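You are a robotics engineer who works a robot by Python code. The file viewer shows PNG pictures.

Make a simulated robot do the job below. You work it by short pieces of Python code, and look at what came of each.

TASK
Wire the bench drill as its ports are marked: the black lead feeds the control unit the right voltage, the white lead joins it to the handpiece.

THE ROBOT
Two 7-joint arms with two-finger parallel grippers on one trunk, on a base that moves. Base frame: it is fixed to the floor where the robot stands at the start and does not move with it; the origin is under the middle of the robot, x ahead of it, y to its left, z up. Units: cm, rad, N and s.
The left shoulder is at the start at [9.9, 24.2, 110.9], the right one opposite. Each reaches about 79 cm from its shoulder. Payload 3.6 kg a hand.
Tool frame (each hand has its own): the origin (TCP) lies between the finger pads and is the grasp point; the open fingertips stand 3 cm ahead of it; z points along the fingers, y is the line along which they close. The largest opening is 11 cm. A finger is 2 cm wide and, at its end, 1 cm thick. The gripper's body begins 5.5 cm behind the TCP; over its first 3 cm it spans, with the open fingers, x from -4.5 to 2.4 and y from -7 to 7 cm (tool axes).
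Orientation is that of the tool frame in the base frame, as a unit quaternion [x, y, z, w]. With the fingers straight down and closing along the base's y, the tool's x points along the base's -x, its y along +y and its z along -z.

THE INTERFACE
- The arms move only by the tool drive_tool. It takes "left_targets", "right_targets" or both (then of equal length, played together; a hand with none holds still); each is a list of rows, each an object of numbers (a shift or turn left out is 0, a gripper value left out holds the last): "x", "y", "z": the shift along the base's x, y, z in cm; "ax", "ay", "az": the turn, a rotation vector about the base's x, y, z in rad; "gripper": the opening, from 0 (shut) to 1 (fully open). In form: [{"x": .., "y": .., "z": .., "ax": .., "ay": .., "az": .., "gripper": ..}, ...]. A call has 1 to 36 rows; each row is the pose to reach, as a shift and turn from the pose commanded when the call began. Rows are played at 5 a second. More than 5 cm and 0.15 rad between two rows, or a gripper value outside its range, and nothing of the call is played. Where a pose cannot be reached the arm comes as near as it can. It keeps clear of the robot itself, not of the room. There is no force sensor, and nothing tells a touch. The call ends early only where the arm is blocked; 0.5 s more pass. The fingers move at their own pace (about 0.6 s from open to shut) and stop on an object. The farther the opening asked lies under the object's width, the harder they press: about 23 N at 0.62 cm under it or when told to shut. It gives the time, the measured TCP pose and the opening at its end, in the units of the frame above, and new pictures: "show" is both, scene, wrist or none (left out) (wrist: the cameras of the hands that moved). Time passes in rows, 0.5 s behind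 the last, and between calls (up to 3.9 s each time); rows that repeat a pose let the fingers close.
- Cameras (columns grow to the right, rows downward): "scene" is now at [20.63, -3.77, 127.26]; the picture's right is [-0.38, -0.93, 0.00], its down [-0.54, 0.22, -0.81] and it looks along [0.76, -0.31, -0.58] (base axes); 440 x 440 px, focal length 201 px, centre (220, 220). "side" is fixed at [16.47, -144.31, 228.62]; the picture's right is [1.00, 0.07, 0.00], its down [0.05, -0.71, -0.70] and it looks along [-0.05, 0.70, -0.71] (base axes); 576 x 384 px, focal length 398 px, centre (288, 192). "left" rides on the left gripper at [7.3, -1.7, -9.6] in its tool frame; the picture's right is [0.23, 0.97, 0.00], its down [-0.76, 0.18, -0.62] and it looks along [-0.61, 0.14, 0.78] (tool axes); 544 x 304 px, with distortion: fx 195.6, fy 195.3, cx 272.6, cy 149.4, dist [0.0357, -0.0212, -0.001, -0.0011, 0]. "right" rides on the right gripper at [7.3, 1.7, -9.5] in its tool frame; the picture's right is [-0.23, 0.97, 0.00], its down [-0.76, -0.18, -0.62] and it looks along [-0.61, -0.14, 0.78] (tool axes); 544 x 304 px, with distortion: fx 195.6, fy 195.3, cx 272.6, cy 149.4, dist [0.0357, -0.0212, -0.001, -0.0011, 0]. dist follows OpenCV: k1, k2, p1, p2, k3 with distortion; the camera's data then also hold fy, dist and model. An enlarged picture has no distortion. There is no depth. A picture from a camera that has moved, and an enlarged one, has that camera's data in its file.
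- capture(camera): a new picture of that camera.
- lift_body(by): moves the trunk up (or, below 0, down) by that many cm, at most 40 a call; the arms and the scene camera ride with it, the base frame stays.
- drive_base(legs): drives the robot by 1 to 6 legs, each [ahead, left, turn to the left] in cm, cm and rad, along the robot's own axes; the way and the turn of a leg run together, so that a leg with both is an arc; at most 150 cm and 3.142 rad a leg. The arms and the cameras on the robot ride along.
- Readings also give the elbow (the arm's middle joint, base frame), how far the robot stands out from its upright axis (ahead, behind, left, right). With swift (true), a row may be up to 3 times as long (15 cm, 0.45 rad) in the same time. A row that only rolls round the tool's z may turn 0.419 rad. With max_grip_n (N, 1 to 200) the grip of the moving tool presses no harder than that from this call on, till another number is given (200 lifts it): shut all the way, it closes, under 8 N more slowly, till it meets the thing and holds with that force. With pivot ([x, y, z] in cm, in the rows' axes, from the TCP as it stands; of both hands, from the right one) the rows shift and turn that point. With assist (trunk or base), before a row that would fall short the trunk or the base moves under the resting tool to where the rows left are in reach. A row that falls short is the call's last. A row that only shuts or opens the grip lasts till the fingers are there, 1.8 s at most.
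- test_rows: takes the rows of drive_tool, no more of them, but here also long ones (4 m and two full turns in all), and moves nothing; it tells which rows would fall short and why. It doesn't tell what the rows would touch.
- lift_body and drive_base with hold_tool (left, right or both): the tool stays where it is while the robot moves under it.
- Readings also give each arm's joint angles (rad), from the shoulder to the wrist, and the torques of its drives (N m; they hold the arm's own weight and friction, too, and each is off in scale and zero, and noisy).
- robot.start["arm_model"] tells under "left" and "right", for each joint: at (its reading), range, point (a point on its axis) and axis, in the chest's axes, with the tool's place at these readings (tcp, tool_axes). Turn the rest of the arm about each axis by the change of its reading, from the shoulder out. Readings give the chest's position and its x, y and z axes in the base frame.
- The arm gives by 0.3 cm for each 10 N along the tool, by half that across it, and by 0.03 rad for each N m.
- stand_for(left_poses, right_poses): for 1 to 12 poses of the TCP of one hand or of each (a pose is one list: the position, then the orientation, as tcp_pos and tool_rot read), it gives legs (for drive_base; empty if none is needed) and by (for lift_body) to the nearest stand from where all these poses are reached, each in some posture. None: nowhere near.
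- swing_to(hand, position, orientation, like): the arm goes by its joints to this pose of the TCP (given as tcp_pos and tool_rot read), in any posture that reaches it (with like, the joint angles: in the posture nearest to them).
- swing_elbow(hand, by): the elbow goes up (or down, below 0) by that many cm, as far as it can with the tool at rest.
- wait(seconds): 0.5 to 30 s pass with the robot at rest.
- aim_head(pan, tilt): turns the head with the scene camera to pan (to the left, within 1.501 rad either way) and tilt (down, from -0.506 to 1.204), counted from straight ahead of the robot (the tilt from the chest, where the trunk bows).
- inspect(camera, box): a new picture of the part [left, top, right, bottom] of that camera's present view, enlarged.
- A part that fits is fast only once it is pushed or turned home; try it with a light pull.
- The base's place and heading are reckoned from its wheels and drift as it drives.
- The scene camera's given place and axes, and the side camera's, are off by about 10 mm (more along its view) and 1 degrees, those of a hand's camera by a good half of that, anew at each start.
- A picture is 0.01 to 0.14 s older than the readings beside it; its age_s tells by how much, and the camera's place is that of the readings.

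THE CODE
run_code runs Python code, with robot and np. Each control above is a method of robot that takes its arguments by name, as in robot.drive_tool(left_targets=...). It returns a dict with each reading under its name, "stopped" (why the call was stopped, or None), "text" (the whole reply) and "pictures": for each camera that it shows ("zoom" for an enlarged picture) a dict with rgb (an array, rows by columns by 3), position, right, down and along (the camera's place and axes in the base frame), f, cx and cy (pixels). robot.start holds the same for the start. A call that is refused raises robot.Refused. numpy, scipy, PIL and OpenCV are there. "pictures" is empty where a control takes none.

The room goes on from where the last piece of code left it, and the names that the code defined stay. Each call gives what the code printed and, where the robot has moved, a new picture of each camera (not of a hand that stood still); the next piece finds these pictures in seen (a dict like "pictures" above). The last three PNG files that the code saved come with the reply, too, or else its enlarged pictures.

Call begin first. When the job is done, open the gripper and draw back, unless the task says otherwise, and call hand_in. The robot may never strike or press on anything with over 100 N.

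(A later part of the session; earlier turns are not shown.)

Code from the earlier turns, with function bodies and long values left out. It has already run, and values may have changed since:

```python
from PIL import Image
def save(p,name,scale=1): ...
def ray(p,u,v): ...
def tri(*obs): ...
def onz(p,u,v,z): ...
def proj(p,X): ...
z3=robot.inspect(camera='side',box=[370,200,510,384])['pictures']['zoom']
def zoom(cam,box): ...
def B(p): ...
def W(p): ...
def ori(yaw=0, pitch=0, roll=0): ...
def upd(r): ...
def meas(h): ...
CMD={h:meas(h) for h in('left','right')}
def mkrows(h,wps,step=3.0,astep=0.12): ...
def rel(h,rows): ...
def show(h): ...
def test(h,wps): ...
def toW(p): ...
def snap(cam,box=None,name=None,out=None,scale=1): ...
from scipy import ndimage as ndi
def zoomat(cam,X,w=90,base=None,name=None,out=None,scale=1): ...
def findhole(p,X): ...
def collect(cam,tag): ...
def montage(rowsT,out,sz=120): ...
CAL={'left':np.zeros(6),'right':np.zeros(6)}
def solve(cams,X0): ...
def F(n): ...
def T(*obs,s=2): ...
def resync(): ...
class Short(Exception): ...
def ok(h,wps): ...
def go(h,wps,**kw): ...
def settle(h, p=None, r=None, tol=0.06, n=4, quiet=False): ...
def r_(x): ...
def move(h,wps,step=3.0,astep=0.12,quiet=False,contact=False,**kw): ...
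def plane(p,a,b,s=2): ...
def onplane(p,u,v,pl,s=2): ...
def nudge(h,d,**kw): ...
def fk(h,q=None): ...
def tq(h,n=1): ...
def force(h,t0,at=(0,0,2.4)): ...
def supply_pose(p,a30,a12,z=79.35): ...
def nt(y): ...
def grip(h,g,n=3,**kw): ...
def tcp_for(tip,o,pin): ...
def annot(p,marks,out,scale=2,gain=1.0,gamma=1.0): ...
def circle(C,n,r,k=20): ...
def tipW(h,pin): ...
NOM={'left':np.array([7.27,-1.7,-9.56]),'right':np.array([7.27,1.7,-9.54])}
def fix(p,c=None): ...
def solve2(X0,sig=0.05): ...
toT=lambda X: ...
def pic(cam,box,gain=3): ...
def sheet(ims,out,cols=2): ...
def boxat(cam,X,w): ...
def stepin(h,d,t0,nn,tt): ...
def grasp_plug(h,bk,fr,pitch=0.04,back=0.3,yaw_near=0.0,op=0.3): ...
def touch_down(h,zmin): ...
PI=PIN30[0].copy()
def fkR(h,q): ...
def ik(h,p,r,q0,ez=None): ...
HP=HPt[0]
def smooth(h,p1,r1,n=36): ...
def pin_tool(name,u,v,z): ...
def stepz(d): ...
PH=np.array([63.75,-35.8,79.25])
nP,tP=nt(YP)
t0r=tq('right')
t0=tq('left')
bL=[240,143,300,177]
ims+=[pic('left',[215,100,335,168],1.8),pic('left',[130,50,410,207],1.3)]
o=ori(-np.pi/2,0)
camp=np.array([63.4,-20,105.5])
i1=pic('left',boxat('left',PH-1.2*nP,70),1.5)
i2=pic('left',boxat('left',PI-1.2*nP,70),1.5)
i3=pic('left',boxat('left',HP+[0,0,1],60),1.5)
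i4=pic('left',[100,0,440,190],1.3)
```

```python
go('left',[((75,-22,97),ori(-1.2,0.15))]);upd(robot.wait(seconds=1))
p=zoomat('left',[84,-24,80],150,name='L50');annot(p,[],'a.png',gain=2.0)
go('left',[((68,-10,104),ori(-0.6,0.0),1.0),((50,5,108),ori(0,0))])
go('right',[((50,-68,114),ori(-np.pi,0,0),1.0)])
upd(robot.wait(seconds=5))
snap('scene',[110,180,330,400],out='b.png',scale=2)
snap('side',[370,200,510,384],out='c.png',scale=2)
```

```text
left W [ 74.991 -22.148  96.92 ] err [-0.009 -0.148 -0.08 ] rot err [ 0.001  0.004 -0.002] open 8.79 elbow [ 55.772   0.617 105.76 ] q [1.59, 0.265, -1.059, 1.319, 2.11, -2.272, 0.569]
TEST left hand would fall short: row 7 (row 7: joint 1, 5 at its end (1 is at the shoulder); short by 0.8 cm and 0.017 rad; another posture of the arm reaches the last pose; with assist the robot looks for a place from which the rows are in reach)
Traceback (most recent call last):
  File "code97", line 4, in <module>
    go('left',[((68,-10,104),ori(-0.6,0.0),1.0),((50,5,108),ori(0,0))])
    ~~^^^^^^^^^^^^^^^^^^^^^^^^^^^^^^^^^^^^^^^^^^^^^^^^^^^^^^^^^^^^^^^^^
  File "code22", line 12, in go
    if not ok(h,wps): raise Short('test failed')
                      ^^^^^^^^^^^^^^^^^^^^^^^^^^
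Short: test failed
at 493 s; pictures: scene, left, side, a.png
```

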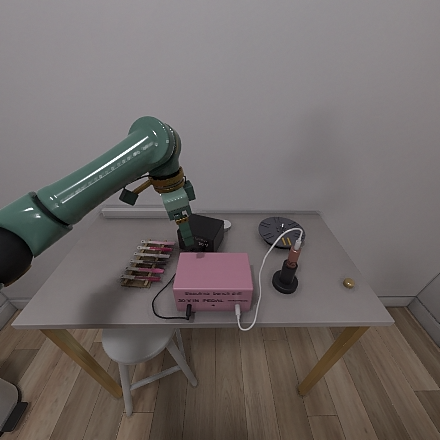

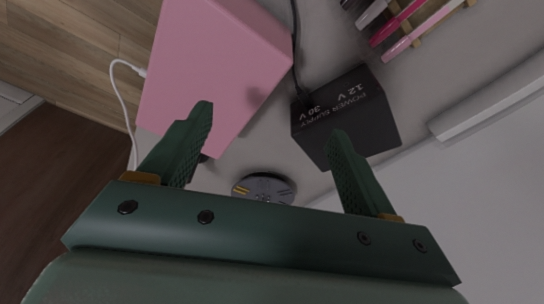

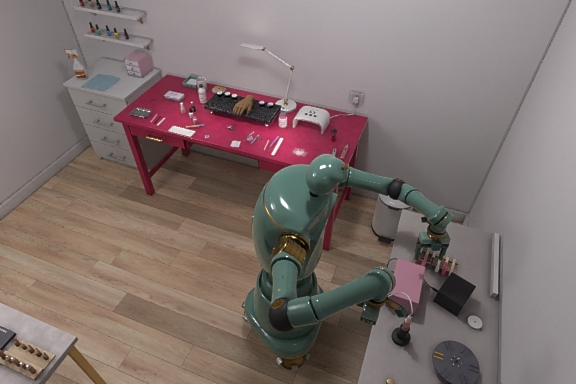

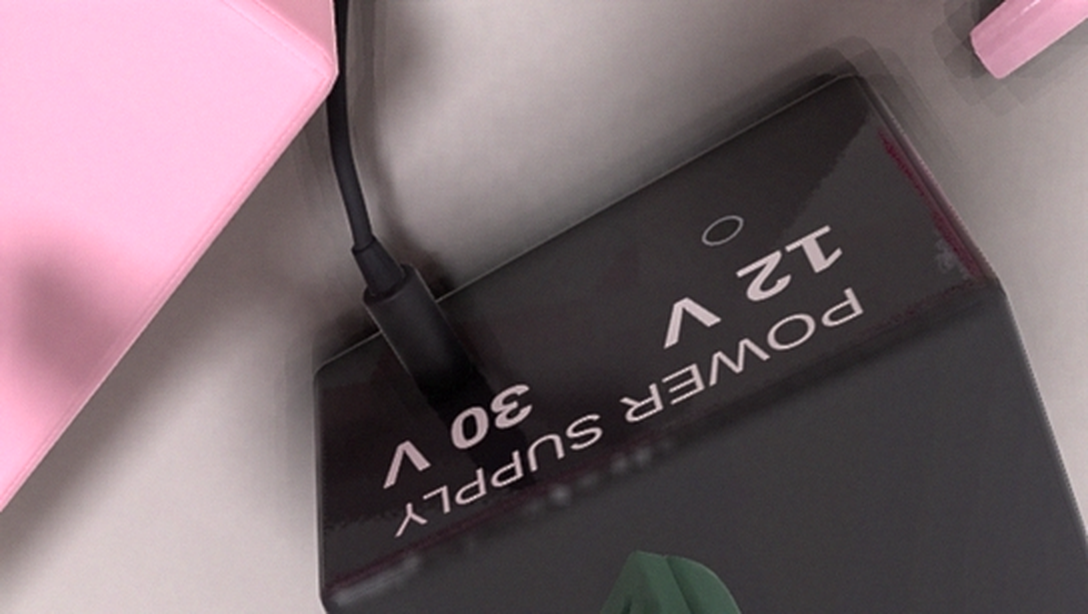

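```python
q=F('L50');a12=onz(q,722/2,231/2,79.3);bk=onz(q,390/2,285/2,79.3)
f1=onz(q,835/2,72/2,76.0);f2=onz(q,330/2,358/2,76.0);t=(f1-f2);t/=np.linalg.norm(t);n=np.array([t[1],-t[0],0])
C=a12-2.96*t+5.4*n;print('yaw',np.arctan2(n[1],n[0]),'centre',C,'shift',np.linalg.norm((C-[86.11,-28.11,0])[:2]),'plug back to face',(a12-bk)@n)
go('left',[((68,-10,104),ori(-0.6,0.0),1.0),((58,2,106),ori(-0.2,0.1))])
go('right',[((56,-68,114),ori(-np.pi,0,0),1.0)]);grip('right',1.0,4)
upd(robot.wait(seconds=5))
snap('scene',[110,180,330,400],out='b.png',scale=2)
snap('side',[370,200,510,384],out='c.png',scale=2)
```

```text
yaw -0.348841716509624 centre [ 89.537 -25.413  79.3  ] shift 4.360600254550307 plug back to face 2.586876894034013
left W [ 57.88    1.608 105.99 ] err [-0.12  -0.392 -0.01 ] rot err [ 0.004 -0.003  0.005] open 10.99 elbow [ 38.123  22.804 115.52 ] q [2.093, 1.199, -1.41, 2.115, 2.651, -2.279, 1.583]
right W [ 56.17  -67.891 114.1  ] err [0.17  0.109 0.1  ] rot err [0.002 0.002 0.005] open 10.98 elbow [ 33.577 -81.703 121.52 ] q [2.819, 1.218, -2.047, 1.864, -2.121, 2.543, -0.363]
right W [ 56.15  -67.897 114.11 ] err [0.15  0.103 0.11 ] rot err [0.002 0.002 0.005] open 10.98 elbow [ 33.577 -81.703 121.52 ] q [2.819, 1.216, -2.049, 1.864, -2.121, 2.543, -0.363]
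at 503 s; pictures: scene, right, left, side, b.png, c.png
```

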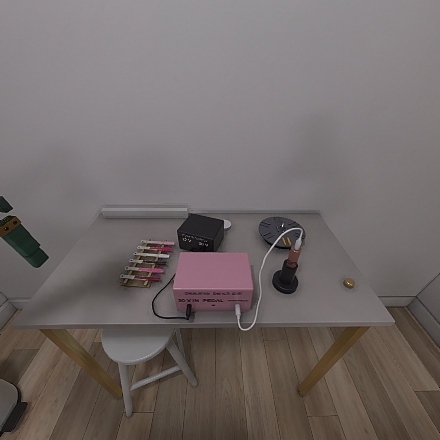

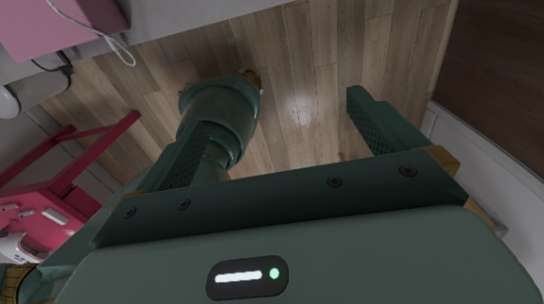

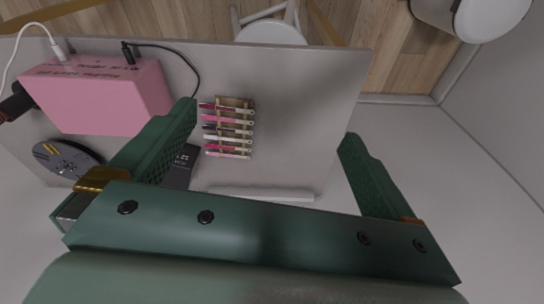

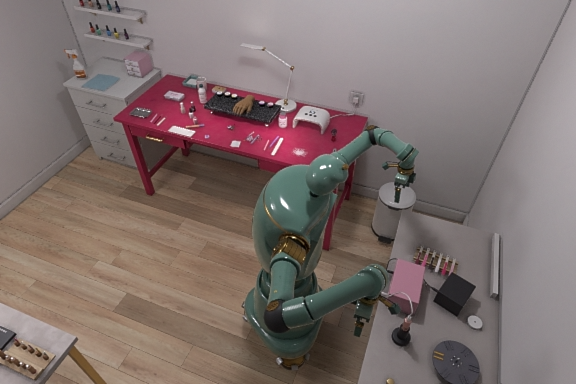

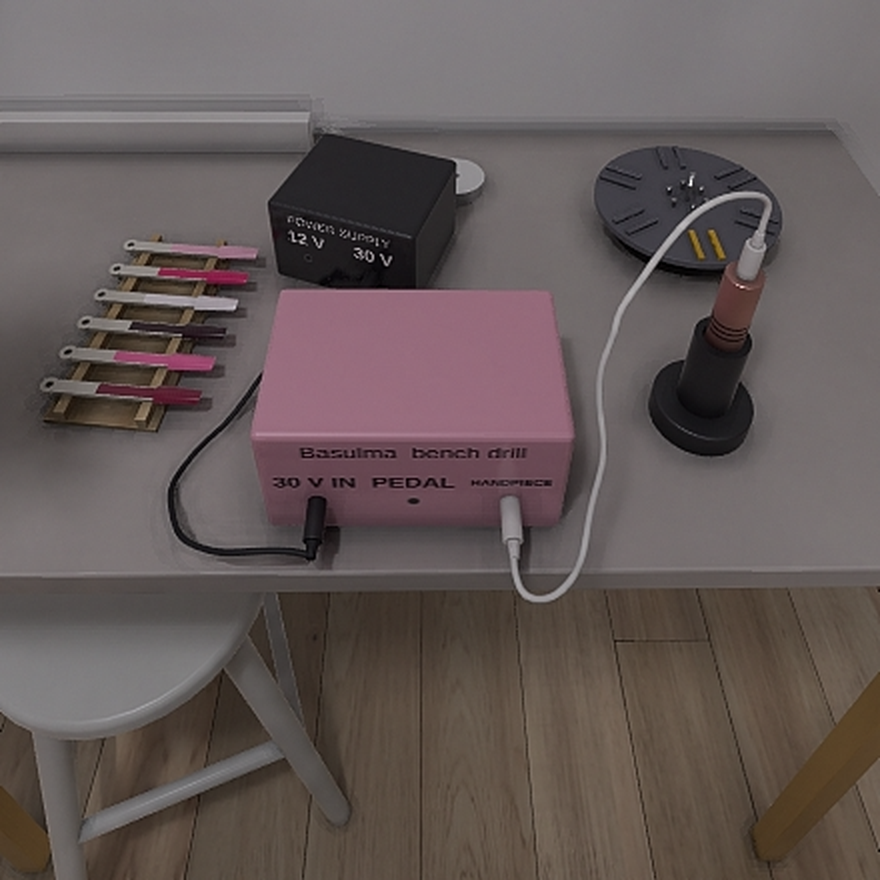

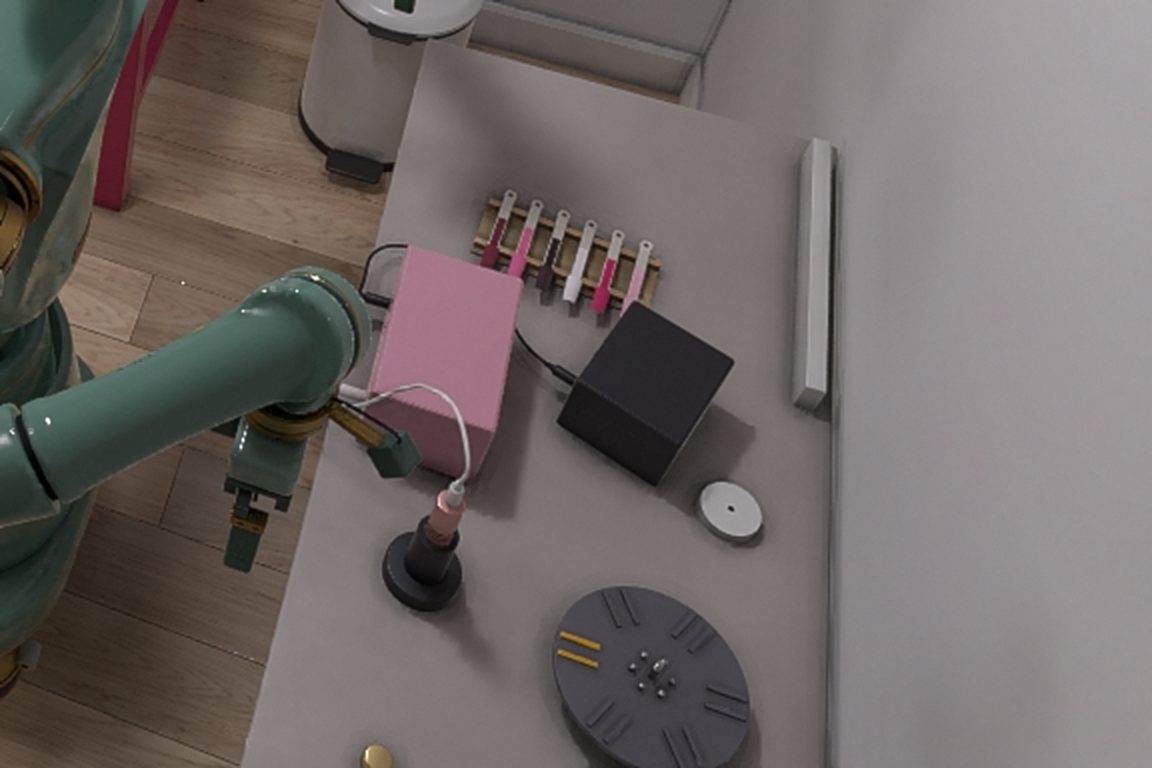

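```python
z4=zoom('side',[370,200,510,384])
def blob(p,seed):
    g=np.asarray(p['rgb']).astype(float).mean(2);m=ndi.binary_opening(g<52,iterations=3);lab,n=ndi.label(m);return lab==lab[seed[1],seed[0]]
out=[]
for p,s in((z3,(308,190)),(z4,(325,185))):
    m=blob(p,s);cy,cx=ndi.center_of_mass(m);out.append(onz(p,cx+.5,cy+.5,79.5));print(m.sum(),cx,cy,out[-1])
print('shift',np.linalg.norm(out[1]-out[0]))
sheet([Image.fromarray(np.asarray(z3['rgb'])),Image.fromarray(np.asarray(z4['rgb']))],'a.png')
```

```text
5473 297.60003654302943 204.33162799196054 [ 74.721 -55.274  79.5  ]
4569 321.71153425257165 197.08776537535564 [ 79.876 -53.284  79.5  ]
shift 5.526274381314656
at 503 s; pictures: a.png
```

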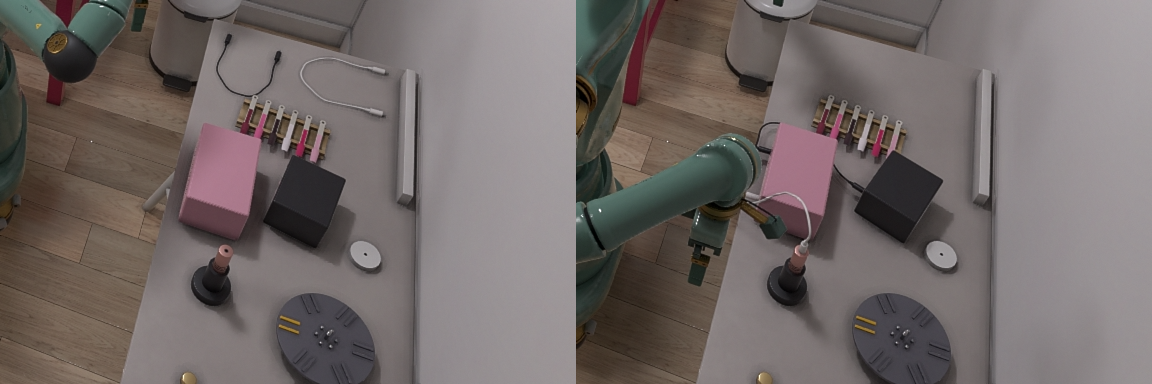

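```python
ims=[]
for p in(z3,z4):
    a=np.clip(np.asarray(p['rgb']).astype(float)*2.2,0,255).astype(np.uint8)
    ims.append(Image.fromarray(a).crop((255,140,380,255)).resize((625,575),Image.LANCZOS))
sheet(ims,'a.png')
print([(p['f'],p['cx'],p['cy']) for p in(z3,z4)])
```

```text
[(830.4, -25.0, -16.7), (830.4, -25.0, -16.7)]
at 503 s; pictures: a.png
```

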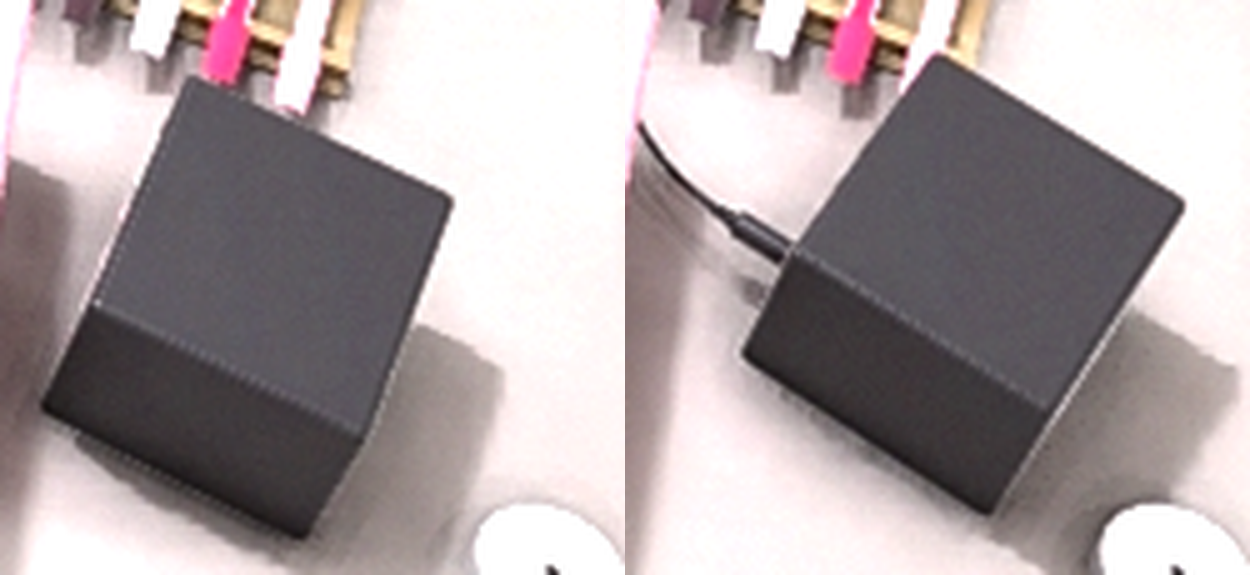

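```python
c0=[(190,73),(457,198),(364,435),(93,305)];c1=[(937-625,51),(1188-625,202),(1049-625,412),(792-625,252)]
Q=[np.array([onz(p,255+u/5,140+v/5,82.0) for u,v in c]) for p,c in((z3,c0),(z4,c1))]
print([np.round(np.linalg.norm(q-np.roll(q,1,0),axis=1),1) for q in Q])
print('shift',np.linalg.norm(Q[1].mean(0)-Q[0].mean(0)))
ang=[np.arctan2(*(q[1]-q[0]+q[2]-q[3])[[1,0]]) for q in Q];print('turn deg',np.degrees(ang[1]-ang[0]))
```

```text
[array([12.6, 10.9, 12.4, 10.6]), array([12.6, 10.7, 12.5, 10.7])]
shift 4.054997639825336
turn deg -8.942265457704217
at 503 s; pictures: none, as the robot has not moved
```

Request:
hand_in()

```text
Handed in.
```

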